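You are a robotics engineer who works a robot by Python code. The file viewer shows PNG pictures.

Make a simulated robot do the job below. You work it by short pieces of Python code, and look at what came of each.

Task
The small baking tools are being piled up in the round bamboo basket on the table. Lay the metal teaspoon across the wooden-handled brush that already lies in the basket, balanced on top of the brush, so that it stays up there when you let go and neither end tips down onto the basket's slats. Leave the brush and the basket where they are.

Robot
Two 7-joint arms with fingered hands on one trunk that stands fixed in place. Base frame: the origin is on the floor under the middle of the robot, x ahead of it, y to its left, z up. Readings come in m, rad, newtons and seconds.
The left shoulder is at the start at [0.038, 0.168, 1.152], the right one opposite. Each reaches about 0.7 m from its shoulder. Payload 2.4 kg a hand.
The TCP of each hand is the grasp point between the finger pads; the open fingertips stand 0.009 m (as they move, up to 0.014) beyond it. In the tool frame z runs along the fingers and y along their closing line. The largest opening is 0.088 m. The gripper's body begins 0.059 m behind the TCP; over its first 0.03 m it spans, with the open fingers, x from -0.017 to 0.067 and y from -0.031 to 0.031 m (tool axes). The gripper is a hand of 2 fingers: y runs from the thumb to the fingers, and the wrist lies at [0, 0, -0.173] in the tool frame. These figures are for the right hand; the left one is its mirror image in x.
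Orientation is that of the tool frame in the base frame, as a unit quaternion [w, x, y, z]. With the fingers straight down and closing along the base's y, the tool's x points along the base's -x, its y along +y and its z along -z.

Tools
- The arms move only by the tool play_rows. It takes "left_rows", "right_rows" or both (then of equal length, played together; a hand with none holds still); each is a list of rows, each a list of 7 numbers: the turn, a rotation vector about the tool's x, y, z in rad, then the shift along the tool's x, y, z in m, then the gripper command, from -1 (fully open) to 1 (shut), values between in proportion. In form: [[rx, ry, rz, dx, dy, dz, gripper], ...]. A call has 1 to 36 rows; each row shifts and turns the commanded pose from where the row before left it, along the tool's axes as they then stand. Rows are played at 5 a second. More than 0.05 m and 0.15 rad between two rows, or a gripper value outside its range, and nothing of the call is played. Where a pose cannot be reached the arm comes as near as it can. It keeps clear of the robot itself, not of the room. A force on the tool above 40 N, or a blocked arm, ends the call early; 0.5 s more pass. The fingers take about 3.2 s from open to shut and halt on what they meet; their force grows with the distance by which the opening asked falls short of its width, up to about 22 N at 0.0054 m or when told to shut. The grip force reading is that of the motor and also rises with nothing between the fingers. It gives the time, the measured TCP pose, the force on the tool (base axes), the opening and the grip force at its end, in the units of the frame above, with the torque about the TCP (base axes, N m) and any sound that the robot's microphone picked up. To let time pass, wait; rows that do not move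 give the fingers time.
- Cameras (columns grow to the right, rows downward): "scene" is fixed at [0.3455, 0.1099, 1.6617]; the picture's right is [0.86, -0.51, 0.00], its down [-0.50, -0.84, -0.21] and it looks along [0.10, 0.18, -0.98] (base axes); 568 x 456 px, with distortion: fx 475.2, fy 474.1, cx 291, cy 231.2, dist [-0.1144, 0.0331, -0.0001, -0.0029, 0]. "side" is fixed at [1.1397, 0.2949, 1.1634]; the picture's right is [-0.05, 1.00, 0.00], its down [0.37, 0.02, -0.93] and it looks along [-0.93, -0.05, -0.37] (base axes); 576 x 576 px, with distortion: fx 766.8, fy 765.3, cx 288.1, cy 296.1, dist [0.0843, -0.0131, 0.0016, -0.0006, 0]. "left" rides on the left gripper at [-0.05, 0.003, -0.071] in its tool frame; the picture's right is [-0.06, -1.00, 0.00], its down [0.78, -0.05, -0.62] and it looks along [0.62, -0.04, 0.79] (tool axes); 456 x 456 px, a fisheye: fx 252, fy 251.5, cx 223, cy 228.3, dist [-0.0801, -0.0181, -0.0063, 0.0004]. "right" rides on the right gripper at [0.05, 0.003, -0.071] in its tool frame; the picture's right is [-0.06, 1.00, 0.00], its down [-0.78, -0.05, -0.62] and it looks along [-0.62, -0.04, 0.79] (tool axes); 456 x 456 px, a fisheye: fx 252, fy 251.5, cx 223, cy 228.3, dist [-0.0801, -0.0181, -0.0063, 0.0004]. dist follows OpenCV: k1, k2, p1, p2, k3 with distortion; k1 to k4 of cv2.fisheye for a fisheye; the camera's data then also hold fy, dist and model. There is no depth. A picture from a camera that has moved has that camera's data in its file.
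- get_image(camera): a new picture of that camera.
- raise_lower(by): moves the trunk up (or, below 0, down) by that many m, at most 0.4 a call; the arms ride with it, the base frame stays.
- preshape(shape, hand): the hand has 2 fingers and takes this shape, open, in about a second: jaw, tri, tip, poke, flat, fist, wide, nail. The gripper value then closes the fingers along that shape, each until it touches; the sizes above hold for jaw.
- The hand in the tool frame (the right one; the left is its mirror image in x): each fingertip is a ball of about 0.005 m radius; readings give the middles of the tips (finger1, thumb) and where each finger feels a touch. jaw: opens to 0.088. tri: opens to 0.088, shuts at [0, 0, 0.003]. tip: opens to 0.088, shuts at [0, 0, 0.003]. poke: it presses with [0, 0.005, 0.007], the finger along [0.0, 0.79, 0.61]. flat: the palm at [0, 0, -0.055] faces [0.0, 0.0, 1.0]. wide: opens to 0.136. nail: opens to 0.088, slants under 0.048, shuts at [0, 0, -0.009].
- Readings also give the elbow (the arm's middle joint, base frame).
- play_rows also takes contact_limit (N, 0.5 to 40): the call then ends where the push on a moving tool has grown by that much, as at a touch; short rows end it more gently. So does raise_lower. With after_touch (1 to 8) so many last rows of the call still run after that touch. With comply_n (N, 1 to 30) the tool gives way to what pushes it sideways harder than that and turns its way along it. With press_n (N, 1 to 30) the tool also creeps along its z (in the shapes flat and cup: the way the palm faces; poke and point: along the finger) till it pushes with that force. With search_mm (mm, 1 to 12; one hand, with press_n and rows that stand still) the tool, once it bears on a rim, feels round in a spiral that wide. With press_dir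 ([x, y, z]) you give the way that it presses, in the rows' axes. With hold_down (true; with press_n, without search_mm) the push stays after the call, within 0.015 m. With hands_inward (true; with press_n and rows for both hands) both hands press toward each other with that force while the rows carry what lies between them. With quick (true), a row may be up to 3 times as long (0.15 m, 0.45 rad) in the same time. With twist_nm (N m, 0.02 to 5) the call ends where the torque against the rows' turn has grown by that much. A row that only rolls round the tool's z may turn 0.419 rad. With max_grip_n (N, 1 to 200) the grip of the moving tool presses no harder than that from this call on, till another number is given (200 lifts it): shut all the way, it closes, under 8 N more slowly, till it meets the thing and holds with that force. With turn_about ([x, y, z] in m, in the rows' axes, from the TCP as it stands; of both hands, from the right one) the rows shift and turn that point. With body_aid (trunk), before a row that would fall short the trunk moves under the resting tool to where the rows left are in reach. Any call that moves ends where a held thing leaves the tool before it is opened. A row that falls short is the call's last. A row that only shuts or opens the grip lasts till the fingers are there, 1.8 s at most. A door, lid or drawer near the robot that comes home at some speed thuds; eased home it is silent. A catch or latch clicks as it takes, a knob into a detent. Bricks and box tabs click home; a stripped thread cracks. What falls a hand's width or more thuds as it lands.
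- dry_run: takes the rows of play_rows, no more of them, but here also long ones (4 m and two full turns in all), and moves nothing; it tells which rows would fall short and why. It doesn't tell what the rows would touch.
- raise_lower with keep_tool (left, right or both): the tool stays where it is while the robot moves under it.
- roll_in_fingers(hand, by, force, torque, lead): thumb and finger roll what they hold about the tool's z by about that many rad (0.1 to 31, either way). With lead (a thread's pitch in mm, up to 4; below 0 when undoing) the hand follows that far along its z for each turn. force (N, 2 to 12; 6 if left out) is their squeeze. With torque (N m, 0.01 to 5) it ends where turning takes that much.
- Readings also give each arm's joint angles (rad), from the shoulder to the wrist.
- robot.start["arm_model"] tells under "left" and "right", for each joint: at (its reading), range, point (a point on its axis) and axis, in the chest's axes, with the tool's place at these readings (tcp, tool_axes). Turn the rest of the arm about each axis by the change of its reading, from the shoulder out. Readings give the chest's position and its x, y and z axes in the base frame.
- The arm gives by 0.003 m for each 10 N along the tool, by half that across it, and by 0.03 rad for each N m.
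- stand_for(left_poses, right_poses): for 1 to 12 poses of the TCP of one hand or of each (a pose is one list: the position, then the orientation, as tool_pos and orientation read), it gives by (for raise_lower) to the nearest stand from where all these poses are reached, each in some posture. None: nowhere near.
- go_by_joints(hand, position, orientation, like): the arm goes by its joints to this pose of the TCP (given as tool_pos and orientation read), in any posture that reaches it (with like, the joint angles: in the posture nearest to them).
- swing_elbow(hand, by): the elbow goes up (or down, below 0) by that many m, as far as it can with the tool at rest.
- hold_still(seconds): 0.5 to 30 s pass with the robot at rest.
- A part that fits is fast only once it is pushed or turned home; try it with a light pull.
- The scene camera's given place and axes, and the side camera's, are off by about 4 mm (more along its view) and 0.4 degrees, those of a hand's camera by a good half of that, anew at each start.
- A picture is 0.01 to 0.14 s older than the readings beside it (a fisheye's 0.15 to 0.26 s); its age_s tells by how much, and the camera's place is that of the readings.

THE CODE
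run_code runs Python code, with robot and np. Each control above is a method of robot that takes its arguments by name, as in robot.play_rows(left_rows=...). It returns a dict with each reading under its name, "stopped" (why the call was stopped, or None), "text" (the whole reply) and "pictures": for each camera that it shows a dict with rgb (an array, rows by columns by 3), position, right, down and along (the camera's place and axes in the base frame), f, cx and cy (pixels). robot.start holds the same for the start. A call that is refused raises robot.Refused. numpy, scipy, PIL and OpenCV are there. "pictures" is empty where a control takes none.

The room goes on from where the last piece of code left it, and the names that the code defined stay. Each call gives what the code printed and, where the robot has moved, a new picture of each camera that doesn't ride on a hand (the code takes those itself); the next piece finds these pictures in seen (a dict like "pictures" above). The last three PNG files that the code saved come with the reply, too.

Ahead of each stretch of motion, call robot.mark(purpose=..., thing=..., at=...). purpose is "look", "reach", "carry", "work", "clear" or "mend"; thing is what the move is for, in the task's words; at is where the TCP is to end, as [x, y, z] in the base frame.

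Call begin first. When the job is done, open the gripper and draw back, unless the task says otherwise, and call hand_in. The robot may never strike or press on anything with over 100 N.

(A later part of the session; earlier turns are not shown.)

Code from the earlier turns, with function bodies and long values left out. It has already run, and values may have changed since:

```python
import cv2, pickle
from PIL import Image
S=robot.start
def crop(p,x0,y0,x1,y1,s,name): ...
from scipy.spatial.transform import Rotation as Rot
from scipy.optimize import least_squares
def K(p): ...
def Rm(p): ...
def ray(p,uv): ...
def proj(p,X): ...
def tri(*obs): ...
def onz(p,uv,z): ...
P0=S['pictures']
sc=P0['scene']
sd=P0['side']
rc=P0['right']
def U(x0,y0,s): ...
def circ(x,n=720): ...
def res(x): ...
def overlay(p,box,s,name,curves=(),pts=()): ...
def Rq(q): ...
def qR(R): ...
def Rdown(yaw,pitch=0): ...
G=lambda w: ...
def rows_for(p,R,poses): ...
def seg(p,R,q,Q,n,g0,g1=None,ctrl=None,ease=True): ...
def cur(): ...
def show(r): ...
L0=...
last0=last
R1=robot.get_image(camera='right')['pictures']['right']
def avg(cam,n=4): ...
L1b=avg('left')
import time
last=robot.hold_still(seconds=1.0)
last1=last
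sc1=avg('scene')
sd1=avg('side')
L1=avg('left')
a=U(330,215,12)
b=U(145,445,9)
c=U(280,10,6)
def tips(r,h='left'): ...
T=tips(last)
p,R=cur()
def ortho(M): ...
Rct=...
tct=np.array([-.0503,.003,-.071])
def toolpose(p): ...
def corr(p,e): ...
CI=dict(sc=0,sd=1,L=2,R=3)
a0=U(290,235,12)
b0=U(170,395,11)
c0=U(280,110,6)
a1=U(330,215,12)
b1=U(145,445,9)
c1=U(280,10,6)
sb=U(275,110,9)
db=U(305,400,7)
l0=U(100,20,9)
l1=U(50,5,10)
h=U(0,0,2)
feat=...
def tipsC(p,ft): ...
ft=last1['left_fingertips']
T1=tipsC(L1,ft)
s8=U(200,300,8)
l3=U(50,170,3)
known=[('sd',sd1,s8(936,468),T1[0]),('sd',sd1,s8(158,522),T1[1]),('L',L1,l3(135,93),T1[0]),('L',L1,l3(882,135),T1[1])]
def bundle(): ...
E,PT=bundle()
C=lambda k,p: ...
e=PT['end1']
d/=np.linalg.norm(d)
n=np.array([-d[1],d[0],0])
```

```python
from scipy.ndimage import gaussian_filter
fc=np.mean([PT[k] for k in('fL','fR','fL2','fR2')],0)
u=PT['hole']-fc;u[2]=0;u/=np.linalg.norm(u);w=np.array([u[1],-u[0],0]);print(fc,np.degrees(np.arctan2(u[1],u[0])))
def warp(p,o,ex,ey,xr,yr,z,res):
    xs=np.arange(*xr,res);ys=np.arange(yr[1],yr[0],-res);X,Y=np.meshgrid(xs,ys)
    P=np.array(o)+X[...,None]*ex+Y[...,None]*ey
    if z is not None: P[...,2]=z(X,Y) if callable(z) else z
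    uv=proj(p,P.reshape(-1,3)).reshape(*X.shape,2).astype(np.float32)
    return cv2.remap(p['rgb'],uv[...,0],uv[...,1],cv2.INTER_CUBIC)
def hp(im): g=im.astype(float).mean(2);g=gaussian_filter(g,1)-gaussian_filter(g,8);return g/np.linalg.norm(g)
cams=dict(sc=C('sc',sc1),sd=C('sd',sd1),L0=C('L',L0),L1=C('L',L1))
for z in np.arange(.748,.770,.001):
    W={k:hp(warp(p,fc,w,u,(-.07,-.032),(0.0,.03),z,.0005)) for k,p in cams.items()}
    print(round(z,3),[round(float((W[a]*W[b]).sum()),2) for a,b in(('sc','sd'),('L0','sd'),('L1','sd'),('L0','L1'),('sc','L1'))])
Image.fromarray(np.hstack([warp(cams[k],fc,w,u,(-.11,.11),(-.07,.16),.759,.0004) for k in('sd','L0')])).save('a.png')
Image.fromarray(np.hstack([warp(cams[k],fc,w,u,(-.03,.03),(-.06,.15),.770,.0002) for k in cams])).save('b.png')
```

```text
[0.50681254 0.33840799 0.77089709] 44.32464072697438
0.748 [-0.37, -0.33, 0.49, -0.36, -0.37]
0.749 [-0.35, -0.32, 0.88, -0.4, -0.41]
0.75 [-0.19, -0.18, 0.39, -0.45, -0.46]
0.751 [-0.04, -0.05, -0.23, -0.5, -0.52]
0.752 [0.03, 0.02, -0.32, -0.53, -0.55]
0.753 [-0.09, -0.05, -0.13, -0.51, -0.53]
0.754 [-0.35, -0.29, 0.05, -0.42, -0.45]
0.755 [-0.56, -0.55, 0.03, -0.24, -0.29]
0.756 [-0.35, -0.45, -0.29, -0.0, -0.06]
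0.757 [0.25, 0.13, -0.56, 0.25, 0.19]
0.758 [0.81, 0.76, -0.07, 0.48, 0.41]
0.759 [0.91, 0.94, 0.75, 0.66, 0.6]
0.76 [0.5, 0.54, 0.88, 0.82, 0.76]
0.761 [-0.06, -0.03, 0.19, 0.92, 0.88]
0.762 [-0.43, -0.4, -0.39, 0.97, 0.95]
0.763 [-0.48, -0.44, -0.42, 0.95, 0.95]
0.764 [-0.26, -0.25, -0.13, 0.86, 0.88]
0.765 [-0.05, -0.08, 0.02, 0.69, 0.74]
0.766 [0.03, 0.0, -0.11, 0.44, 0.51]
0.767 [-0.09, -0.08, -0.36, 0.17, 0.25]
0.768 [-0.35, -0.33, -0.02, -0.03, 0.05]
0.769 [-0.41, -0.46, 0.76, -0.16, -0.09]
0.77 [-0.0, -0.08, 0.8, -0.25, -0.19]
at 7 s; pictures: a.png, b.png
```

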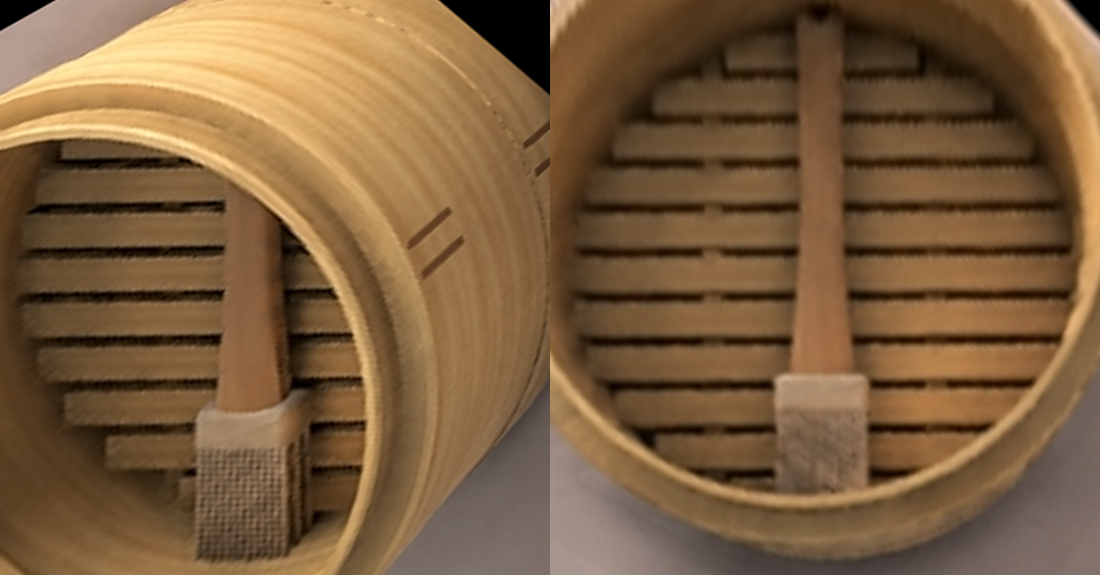

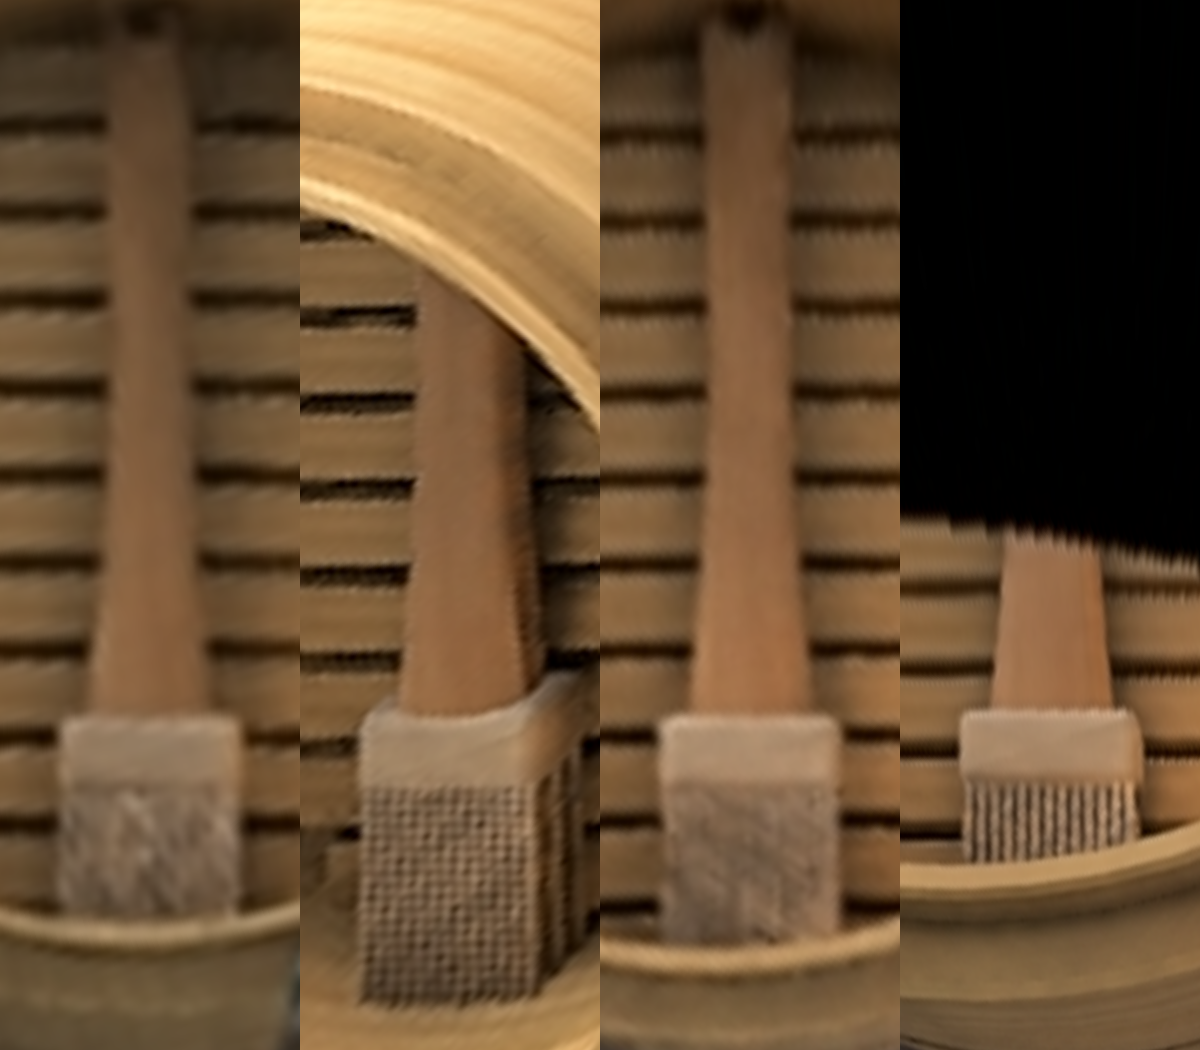

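```python
e1=PT['end1'].copy();d1=d.copy();n1=n.copy();yaw1=8.5
gp=e1+d1*0.081;gp[2]=0.783
p,R=toolpose(L1)
path=seg(p,R,gp,Rdown(yaw1,-15),11,-1,G(0.024),ctrl=[[0.49,0.175,0.82]])
rows=rows_for(p,R,path)
t=robot.dry_run(left_rows=rows)['text'];print(t,gp)
if 'short' not in t:
    robot.mark(purpose='reach',thing='metal teaspoon',at=[float(gp[0]),float(gp[1]),0.756])
    last=robot.play_rows(left_rows=rows);show(last);last2=last
    time.sleep(.5)
    L2=avg('left');sd2=avg('side');sc2=avg('scene');crop(L2,0,0,456,456,2,'a.png');print(toolpose(L2)[0])
    crop(sd2,130,400,250,550,7,'b.png')
```

```text
every row is in reach
left fingertips at the last pose, as now bent (base frame): [[0.565, 0.22, 0.779], [0.58, 0.123, 0.779]] [0.57096305 0.17298655 0.783     ]
stopped None
time_s 9.5
left_tool_pos [0.5705, 0.1707, 0.7819]
left_orientation [0.131, -0.074, 0.988, 0.014]
left_contact_force [-1.0, -0.6, 1.0]
left_torque [-0.03, -0.01, 0.0]
left_gripper_width 0.0374
left_grip_force 0.0
left_shape jaw
left_fingertips [[-0.0002, 0.0137, 0.0023], [0.0002, -0.0313, 0.0031]]
left_joint angles [1.374, 0.476, -0.925, 1.225, 0.897, -1.658, 2.25]
left_elbow [0.3039, 0.2685, 0.8938]
left joints allow a turn about the tool's z of [5.236, -1.396]
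chest position [0.051, -0.0001, 0.9728]
[0.57279323 0.17121465 0.78202687]
at 10 s; pictures: scene, side, a.png, b.png
```

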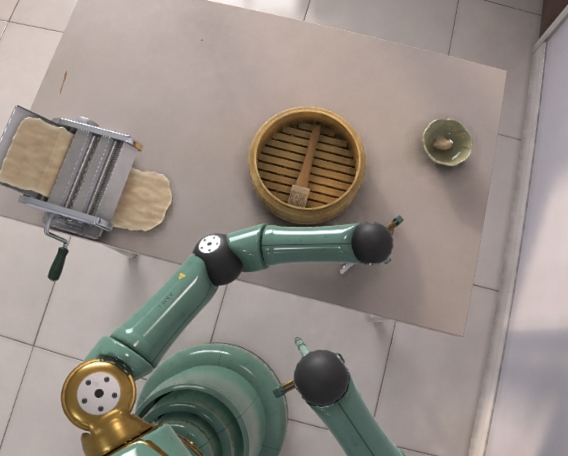

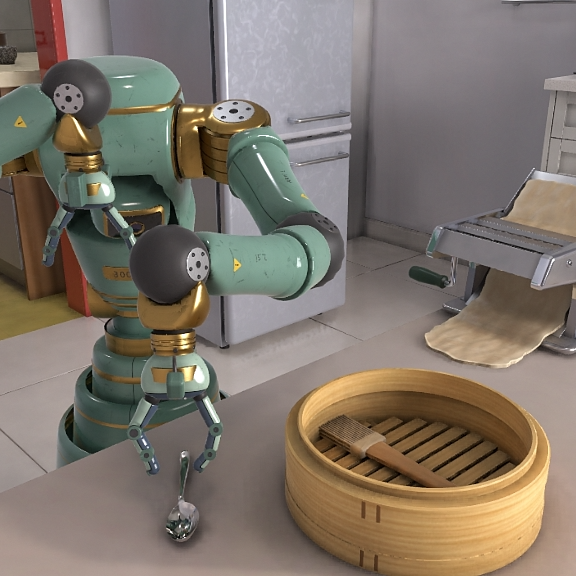

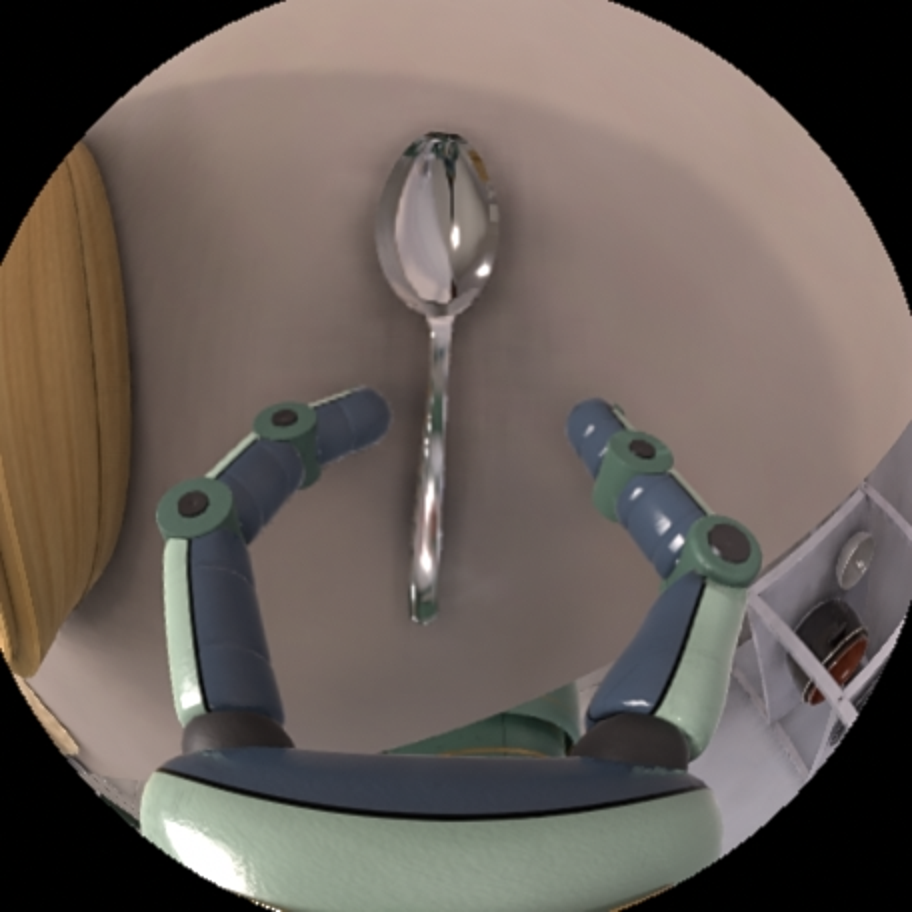

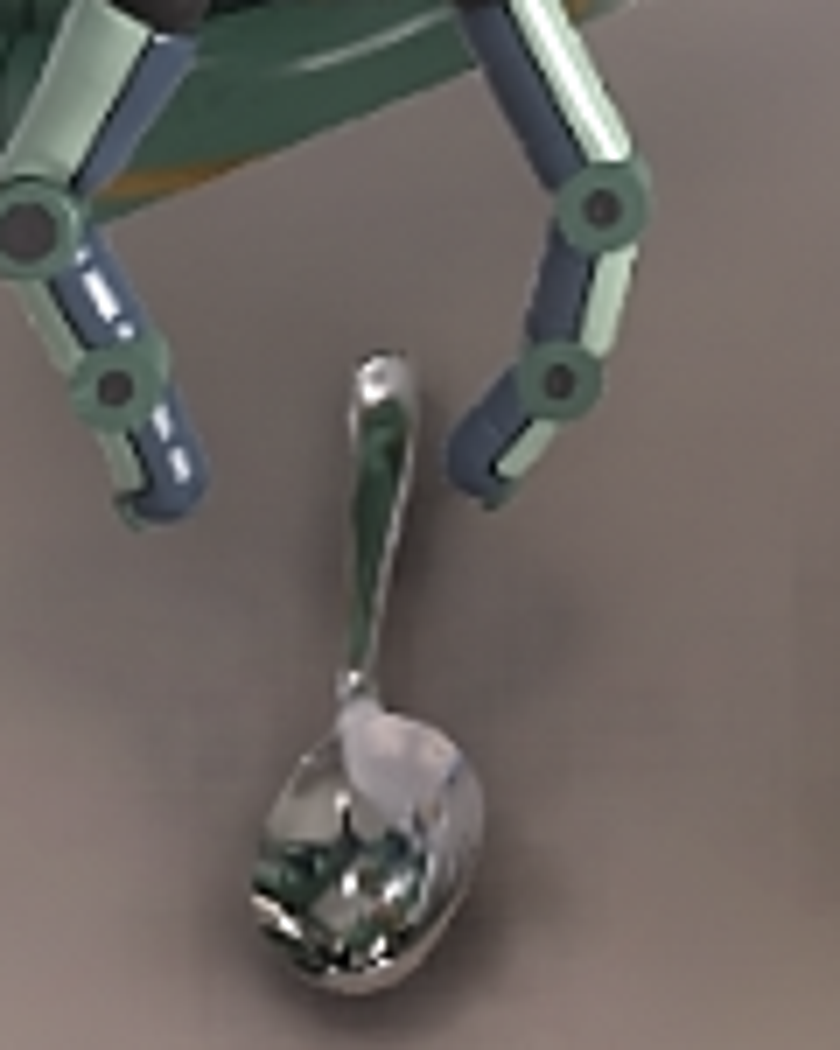

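```python
crop(L2,175,55,265,175,9,'a.png')
crop(L2,175,150,325,320,6,'b.png')
crop(L1b,320,15,370,85,14,'c.png')
r=robot.get_image(camera='left');print(r['text'],r.keys(),toolpose(r['pictures']['left'])[0])
```

```text
taken dict_keys(['stopped', 'text', 'taken', 'pictures']) [0.57279323 0.17121465 0.78202687]
at 10 s; pictures: a.png, b.png, c.png
```

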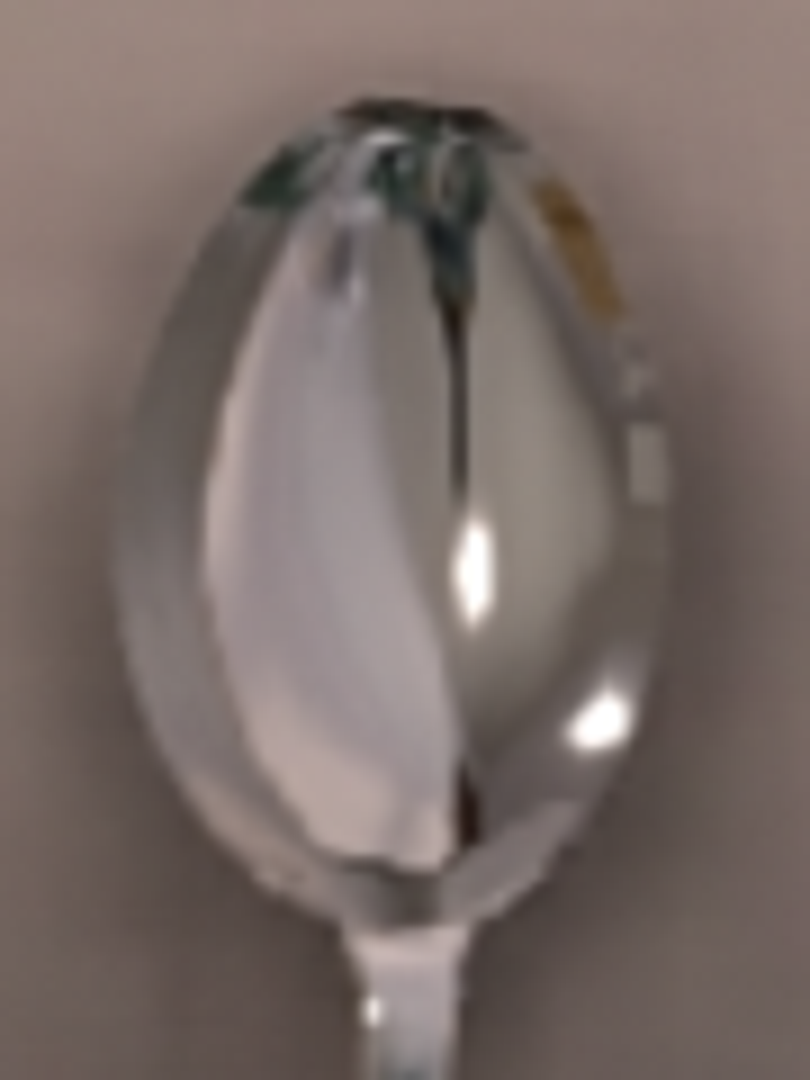

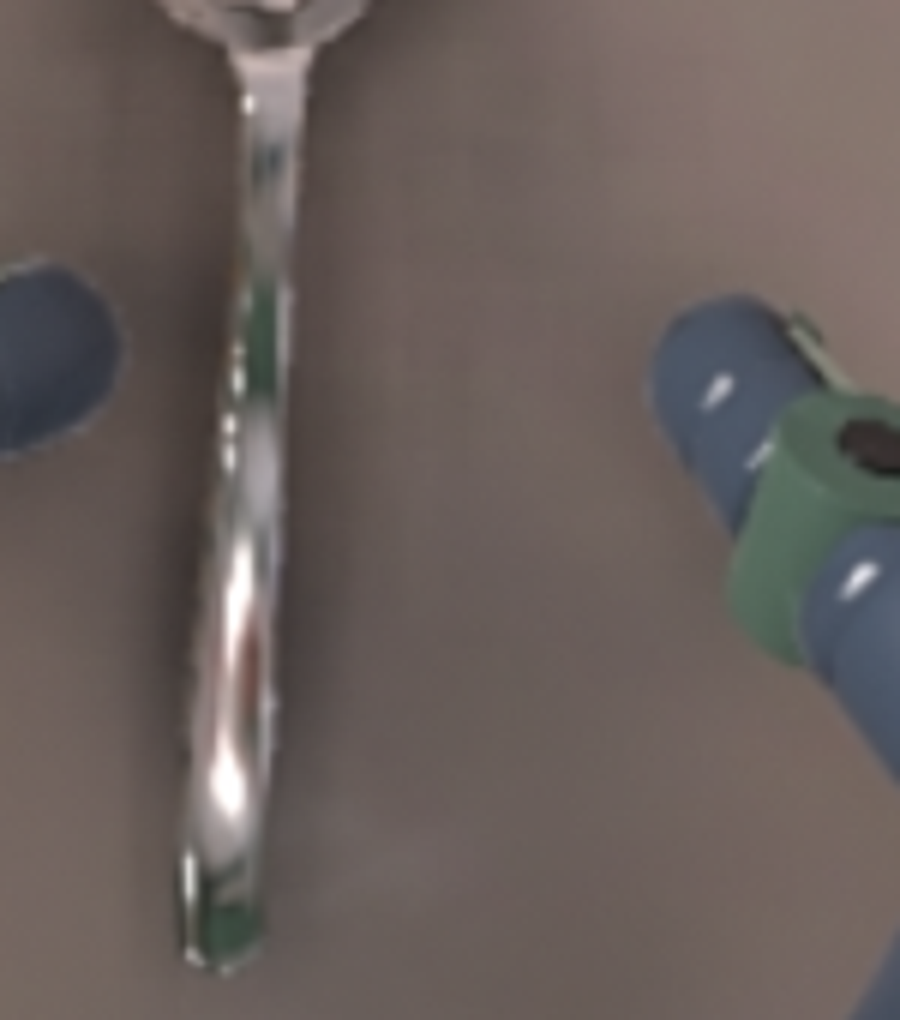

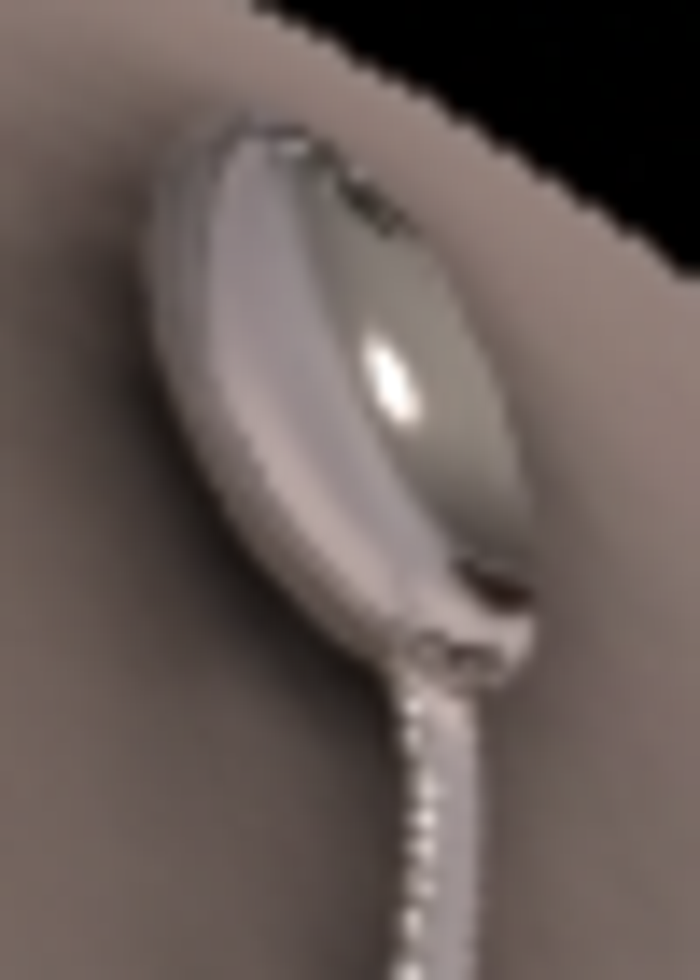

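```python
m9=U(175,55,9);m6=U(175,150,6);s7=U(130,400,7)
feat['end1'].append(('L',L2,m6(220,975)))
feat['neck1'].append(('L',L2,m9(405,930)))
feat['tip1']=[('sc',sc1,a1(752,145)),('sd',sd1,b1(318,865)),('L',L2,m9(415,98))]
def bundle(verbose=True):
    names=list(feat);X0=np.concatenate([tri(*[(p,uv) for _,p,uv in feat[n]])[0] for n in names])
    hp_=list({id(p) for n in names for k,p,_ in feat[n] if k in 'LR'})
    sig=np.array([[.003,.003,.006]+[.005]*3]*2+[[.0017,.0017,.003]+[.003]*3]*2);N=24+len(X0)
    def res(x):
        E=x[:24].reshape(4,6);D=x[N:].reshape(-1,6);o=list((E/sig).ravel())+list((D/([.001]*3+[.002]*3)).ravel())
        for i,n in enumerate(names):
            for k,p,uv in feat[n]:
                e_=E[CI[k]]+(D[hp_.index(id(p))] if id(p) in hp_ else 0)
                o+=list((proj(corr(p,e_),x[24+3*i:27+3*i])[0]-uv)/0.7)
        for k,p,uv,hpic,xt in known:
            q=corr(hpic,D[hp_.index(id(hpic))]) if id(hpic) in hp_ else hpic
            X=tipsC(q,xt)
            o+=list((proj(corr(q if k=='L' else p,E[CI[k]]),X)[0]-uv)/1.0)
        return o
    f=least_squares(res,np.r_[np.zeros(24),X0,np.zeros(6*len(hp_))],x_scale=.003,loss='soft_l1',max_nfev=15)
    E=f.x[:24].reshape(4,6);D=dict(zip(hp_,f.x[N:].reshape(-1,6)))
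    P={n:f.x[24+3*i:27+3*i] for i,n in enumerate(names)}
    if verbose:
        print(np.round(E*1000,1),'rms',np.sqrt(np.mean(f.fun[24:]**2)),np.abs(f.fun).max())
        for n in P: print(n,P[n].round(4))
    return E,D,P
known=[('sd',sd1,s8(936,468),L1,ft[0]),('sd',sd1,s8(158,522),L1,ft[1]),('L',L1,l3(135,93),L1,ft[0]),('L',L1,l3(882,135),L1,ft[1])]
E,D,PT=bundle()
C=lambda k,p:corr(p,E[CI[k]]+D.get(id(p),0))
TP=lambda p:toolpose(corr(p,D.get(id(p),np.zeros(6))))
print('tool',TP(L2)[0],TP(L1)[0],TP(L0)[0])
e1=PT['end1'].copy();d1=PT['tip1']-e1;d1[2]=0;d1/=np.linalg.norm(d1);n1=np.array([-d1[1],d1[0],0]);print('yaw',np.degrees(np.arctan2(d1[1],d1[0])),(PT['neck1']-e1)@n1)
prof=[]
for q in[(415,778),(410,730),(412,650),(421,570),(431,500),(441,420),(447,340),(451,260),(449,200),(440,158)]:
    o,v=ray(C('L',L1),c1(*q));X=o+v*((e1-o)@n1)/(v@n1);prof.append(((X-e1)@d1,X[2]))
prof.append(((PT['tip1']-e1)@d1,PT['tip1'][2]));prof=np.array(prof);print(prof.round(4).tolist())
zf=lambda X,Y:np.interp(X,prof[:,0],prof[:,1])
top=warp(C('L',L2),e1,d1,n1,(-.005,.145),(-.02,.02),zf,.000125)
e0=e1.copy();e0[2]=0
sv=warp(C('L',L1),e0,d1,np.array([0,0,1.]),(-.005,.145),(.72,.78),None,.000125)
im=np.vstack([top,sv])
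for s in range(0,141,10): cv2.line(im,(40+s*8,300),(40+s*8,340),(255,255,0),1);cv2.putText(im,str(s),(30+s*8,355),0,.4,(255,255,0))
Image.fromarray(im).save('a.png')
```

```text
[[ 1.6 -1.9 -2.9  4.7  3.9  5.5]
 [ 1.3 -0.3  3.2  2.5 -0.6 -0.3]
 [ 0.9  2.   1.8  1.2  0.  -1. ]
 [ 0.6  0.8 -2.3 -1.   0.9 -0.5]] rms 0.5296123263382125 2.7932998808295553
end0 [0.3985 0.1605 0.7427]
neck0 [0.4905 0.1778 0.7516]
tip0 [0.5352 0.1871 0.7472]
end1 [0.491  0.1598 0.7428]
neck1 [0.5852 0.1739 0.7522]
corner [ 0.6336 -0.0697  0.7408]
fL [0.4993 0.3551 0.7683]
fR [0.5234 0.3311 0.7688]
fL2 [0.4908 0.3459 0.7693]
fR2 [0.5144 0.3222 0.769 ]
hole [0.6089 0.4377 0.7766]
tip1 [0.63   0.1827 0.7474]
tool [0.57140501 0.17065759 0.78161411] [0.4422171  0.24065464 0.82114795] [0.44494662 0.24050403 1.00105238]
yaw 9.357146125805984 -0.0014272119040227348
[[0.0003, 0.7433], [0.0063, 0.7407], [0.0168, 0.7395], [0.0277, 0.7407], [0.0375, 0.7429], [0.049, 0.7457], [0.0611, 0.7484], [0.0741, 0.7517], [0.0849, 0.7539], [0.0935, 0.7539], [0.1409, 0.7474]]
at 10 s; pictures: a.png
```

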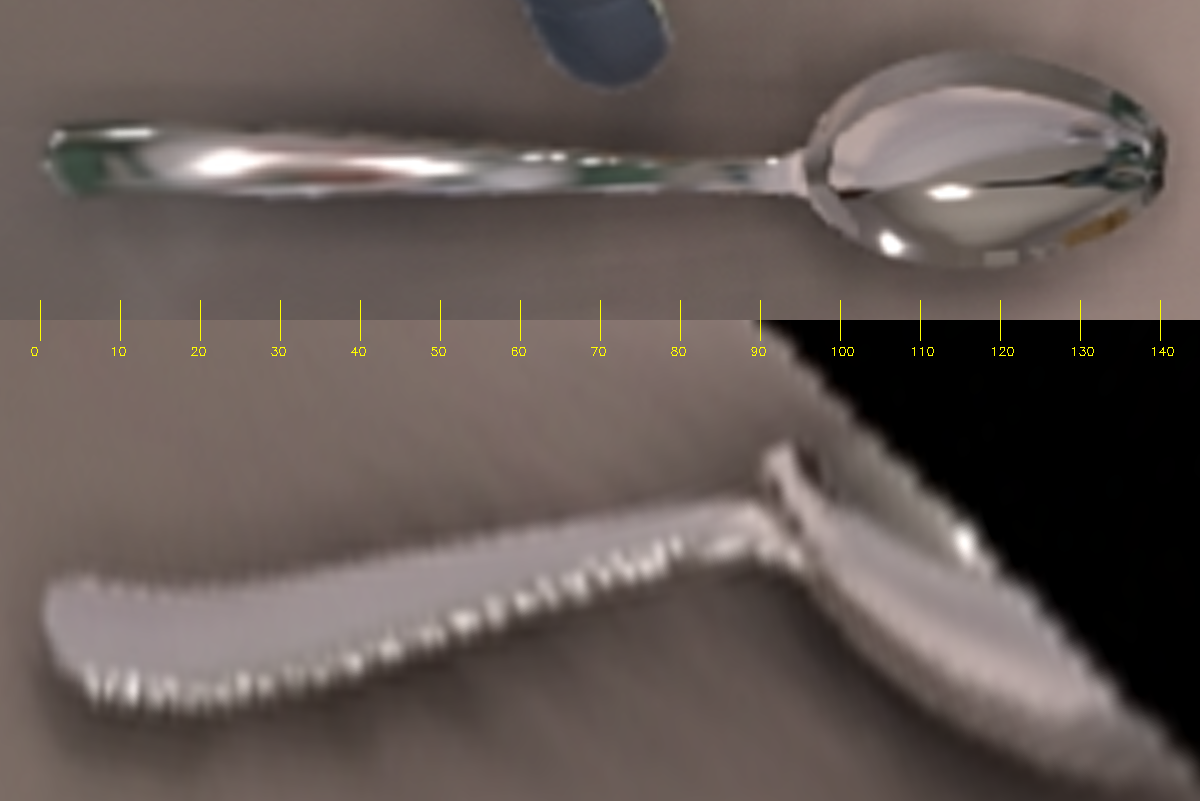

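```python
yaw1=8.6;lean=-5
gp=e1+d1*0.050+n1*(-0.0008);gp[2]=0.763
p,R=TP(L2)
path=seg(p,R,gp,Rdown(yaw1,lean),5,G(0.018))
robot.mark(purpose='reach',thing='metal teaspoon',at=[float(gp[0]),float(gp[1]),0.749])
last=robot.play_rows(left_rows=rows_for(p,R,path));show(last);last3=last
time.sleep(.5)
L3=avg('left');sd3=avg('side');crop(L3,0,0,456,456,2,'a.png');print(toolpose(L3)[0],gp)
crop(sd3,130,400,250,550,7,'b.png')
```

```text
stopped None
time_s 11.2
left_tool_pos [0.5401, 0.1685, 0.7629]
left_orientation [0.043, -0.074, 0.996, 0.001]
left_contact_force [-0.2, 1.8, -0.4]
left_torque [-0.05, -0.01, -0.02]
left_gripper_width 0.0181
left_grip_force 0.0
left_shape jaw
left_fingertips [[0.0003, 0.0136, 0.0043], [0.0001, -0.0142, 0.003]]
left_joint angles [1.333, 0.478, -0.904, 1.232, 0.988, -1.775, 2.258]
left_elbow [0.3013, 0.273, 0.8822]
left joints allow a turn about the tool's z of [5.236, -1.047]
chest position [0.051, -0.0, 0.9728]
[0.54127511 0.1672039  0.76371952] [0.54045063 0.16715671 0.763     ]
at 11 s; pictures: scene, side, a.png, b.png
```

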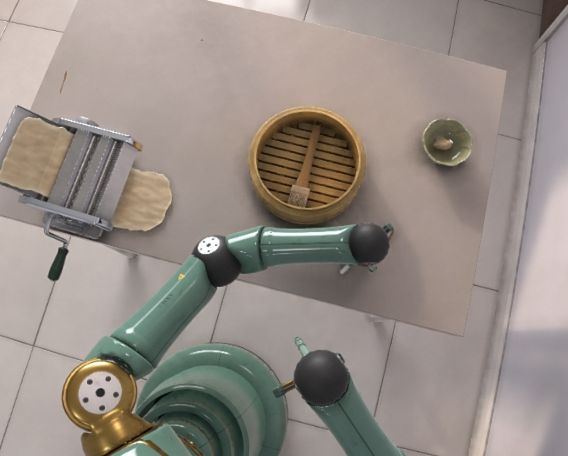

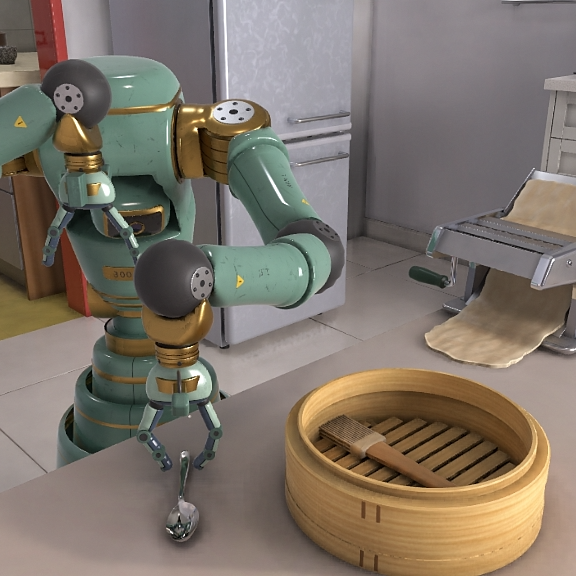

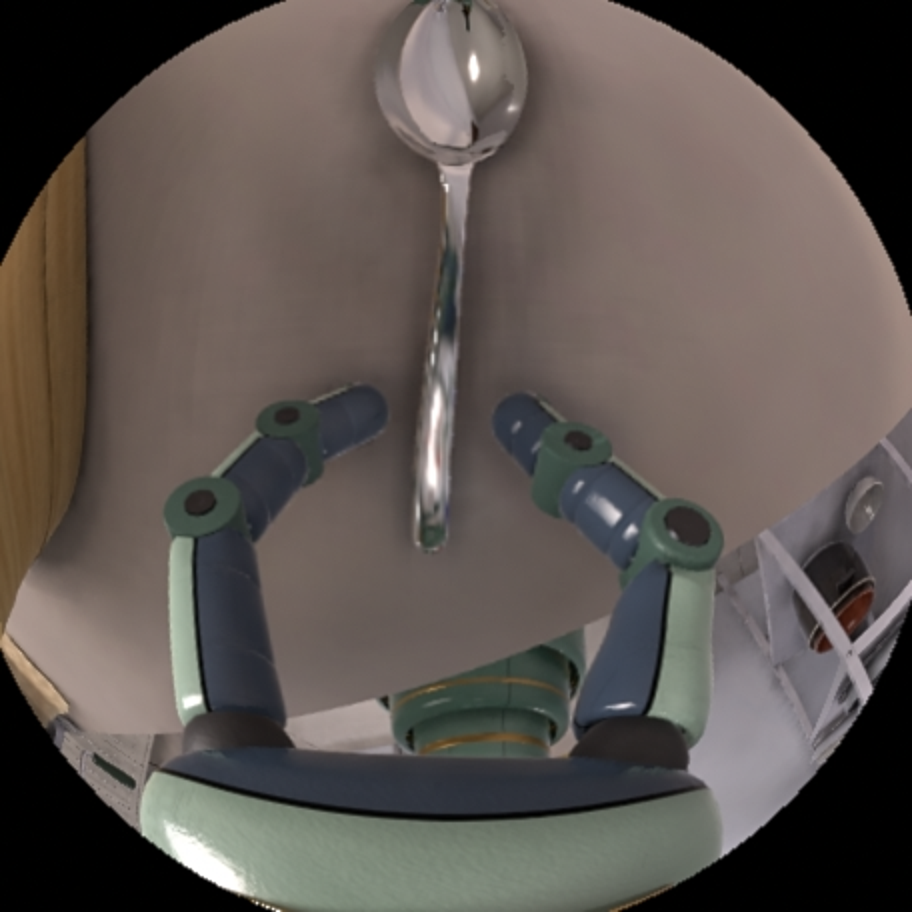

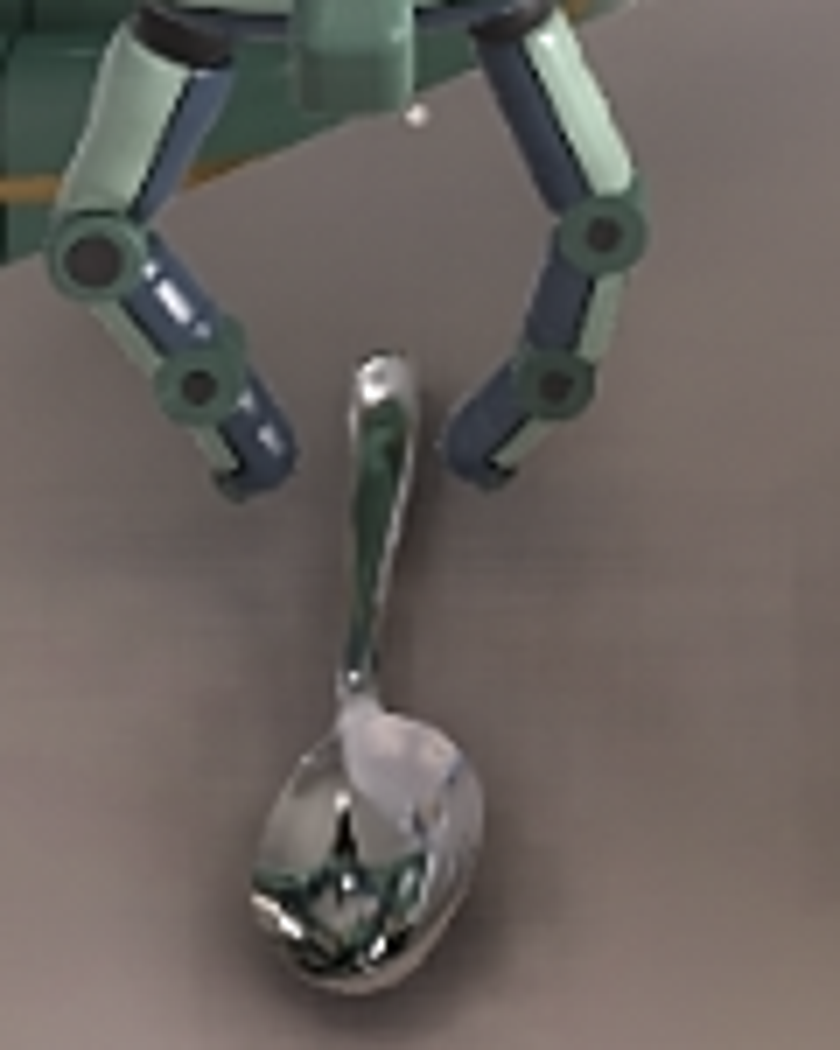

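```python
feat['end1'].append(('L',L3,h(431,552)))
feat['neck1'].append(('L',L3,h(456,166)))
f3=last3['left_fingertips']
known+=[('sd',sd3,s7(474,450),L3,f3[0]),('sd',sd3,s7(264,458),L3,f3[1]),('L',L3,h(361,410),L3,f3[0]),('L',L3,h(519,419),L3,f3[1])]
E,D,PT=bundle()
print('tool',TP(L3)[0])
e1=PT['end1'].copy();d1=PT['neck1']-e1;d1[2]=0;d1/=np.linalg.norm(d1);n1=np.array([-d1[1],d1[0],0]);print('yaw',np.degrees(np.arctan2(d1[1],d1[0])))
# handle centreline: intersect L1 rays with L3 centreline
cl3=[h(*q) for q in[(431,552),(431,530),(433,480),(437,420),(442,360),(447,300),(452,250),(456,200),(456,166)]]
cl3=np.array(cl3);tt=np.linspace(0,len(cl3)-1,800);cl3=np.c_[np.interp(tt,range(len(cl3)),cl3[:,0]),np.interp(tt,range(len(cl3)),cl3[:,1])]
for q in[(415,778),(410,730),(412,650),(421,570),(431,500),(441,420),(447,340),(451,260),(449,200),(440,158)]:
    o,v=ray(C('L',L1),c1(*q));zs=np.arange(.73,.76,.0001);X=o+v*((zs-o[2])/v[2])[:,None]
    dd=np.linalg.norm(proj(C('L',L3),X)[:,None]-cl3[None],axis=2).min(1);X=X[dd.argmin()]
    print(np.round([(X-e1)@d1,(X-e1)@n1,X[2]],4))
p,R=TP(L3)
for x in p+R.apply(f3): print('tip',np.round([(x-e1)@d1,(x-e1)@n1,x[2]],4))
```

```text
[[ 2.1 -2.1 -1.5  2.9  2.9  2.7]
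 [ 0.8 -0.5  1.5  1.2 -0.2  0. ]
 [ 1.2  1.6  1.9 -0.2 -0.1 -1.1]
 [ 0.3  0.4 -1.5 -0.3  0.5 -0.5]] rms 0.6771052588958951 3.133957610553507
end0 [0.3979 0.1599 0.7411]
neck0 [0.4898 0.1771 0.7499]
tip0 [0.5345 0.1864 0.7454]
end1 [0.4903 0.1592 0.7409]
neck1 [0.5846 0.1734 0.7504]
corner [ 0.6323 -0.0695  0.7408]
fL [0.4985 0.355  0.7666]
fR [0.5226 0.3309 0.767 ]
fL2 [0.49   0.3458 0.7675]
fR2 [0.5137 0.322  0.7673]
hole [0.6064 0.4353 0.7784]
tip1 [0.6295 0.1822 0.7457]
tool [0.5418228  0.16743376 0.76317023]
yaw 8.569505198390575
[ 3.000e-04 -1.000e-04  7.411e-01]
[6.300e-03 2.000e-04 7.389e-01]
[1.680e-02 3.000e-04 7.376e-01]
[2.780e-02 4.000e-04 7.386e-01]
[3.770e-02 3.000e-04 7.404e-01]
[4.950e-02 2.000e-04 7.427e-01]
[0.062  0.     0.7448]
[ 7.550e-02 -2.000e-04  7.475e-01]
[ 8.680e-02 -4.000e-04  7.491e-01]
[0.0953 0.     0.7496]
tip [0.0523 0.0141 0.7588]
tip [ 0.0523 -0.0137  0.7602]
at 11 s; pictures: none, as the robot has not moved
```

```python
def rel(R,steps,g):
    return [[0,0,0,*map(float,R.inv().apply(s)),float(g)] for s in steps]
p,R=TP(L3)
robot.mark(purpose='reach',thing='metal teaspoon',at=[0.542,0.167,0.747])
steps=[[0,0,-.005],[0,0,-.004],[0,0,-.002]]+[[0,0,-.001]]*9
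last=robot.play_rows(left_rows=rel(R,steps,G(0.018)),contact_limit=2.0);show(last);last4=last
time.sleep(.5)
L4=avg('left');sd4=avg('side');crop(L4,0,0,456,456,2,'a.png');print(toolpose(L4)[0])
crop(sd4,130,400,250,550,7,'b.png')
```

```text
stopped stopped in row 9 (left hand): the force on the tool changed by as much as was asked; the commanded pose now lies on the row's line, as far along as the tool got
time_s 13.4
left_tool_pos [0.54, 0.1684, 0.7488]
left_orientation [0.044, -0.074, 0.996, 0.002]
left_contact_force [-0.2, -0.2, 1.1]
left_torque [0.01, -0.01, 0.0]
left_gripper_width 0.0185
left_grip_force 0.0
left_shape jaw
left_fingertips [[0.0004, 0.0138, 0.0029], [0.0001, -0.0142, 0.003]]
left_touch [[0.0031, 0.013, 0.0083], None]
left_joint angles [1.307, 0.476, -0.908, 1.222, 0.974, -1.744, 2.25]
left_elbow [0.2997, 0.2739, 0.8777]
left joints allow a turn about the tool's z of [5.236, -1.571]
chest position [0.0509, -0.0001, 0.9728]
[0.54235032 0.16910968 0.75047716]
at 13 s; pictures: scene, side, a.png, b.png
```

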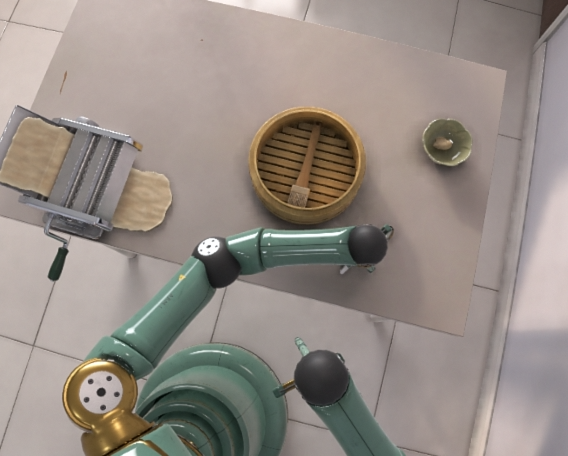

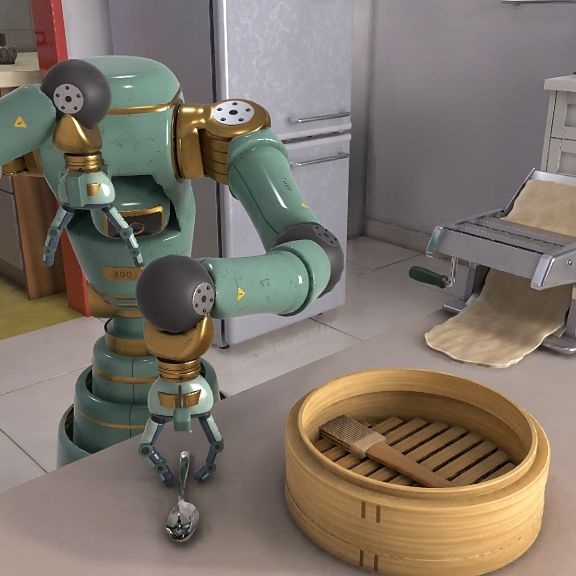

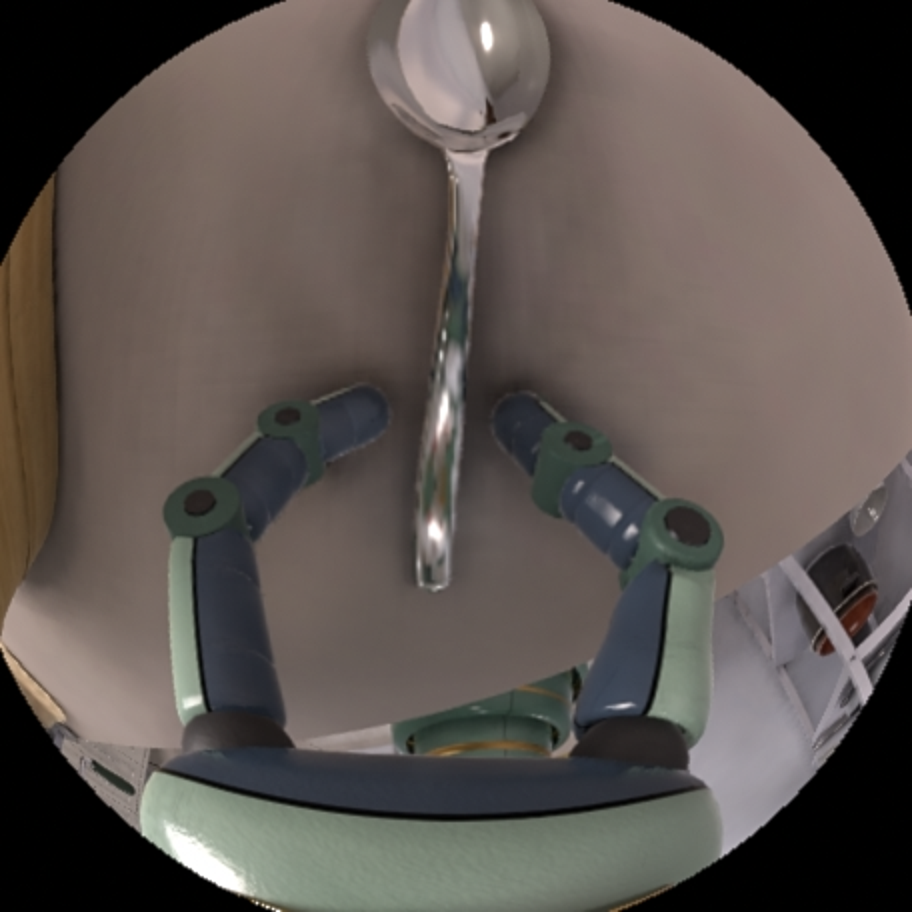

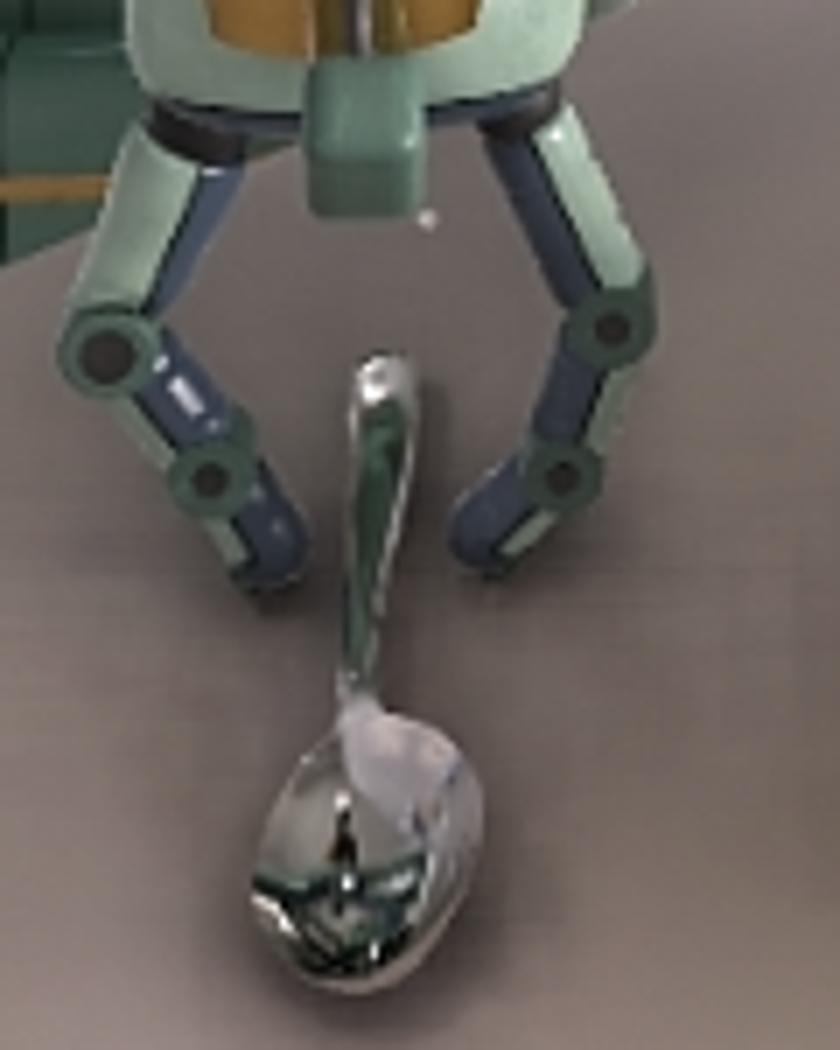

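```python
robot.mark(purpose='reach',thing='metal teaspoon',at=[0.5415,0.1675,0.749])
rows=[[0,0,0,0,-0.0008,0,1]]+[[0,0,0,0,0,0,1]]*3
last=robot.play_rows(left_rows=rows,max_grip_n=6);show(last);last5=last
time.sleep(.5)
L5=avg('left');sd5=avg('side');crop(L5,0,0,456,456,2,'a.png');print(toolpose(L5)[0])
crop(sd5,130,400,250,550,7,'b.png')
```

```text
stopped None
time_s 15.5
left_tool_pos [0.5407, 0.1677, 0.75]
left_orientation [0.043, -0.074, 0.996, 0.001]
left_contact_force [-0.2, -1.0, 1.5]
left_mean force [0.04, -0.01, 0.83]
left_torque [-0.05, -0.02, -0.01]
left_gripper_width 0.0001
left_grip_force 6.3
left_shape jaw
left_fingertips [[0.0001, 0.0032, 0.0029], [-0.0002, -0.0029, 0.0024]]
left_joint angles [1.307, 0.473, -0.908, 1.22, 0.972, -1.744, 2.251]
left_elbow [0.2982, 0.2721, 0.8776]
left joints allow a turn about the tool's z of [5.236, -1.571]
chest position [0.0509, -0.0001, 0.9728]
[0.54172696 0.16755902 0.74943988]
at 16 s; pictures: scene, side, a.png, b.png
```

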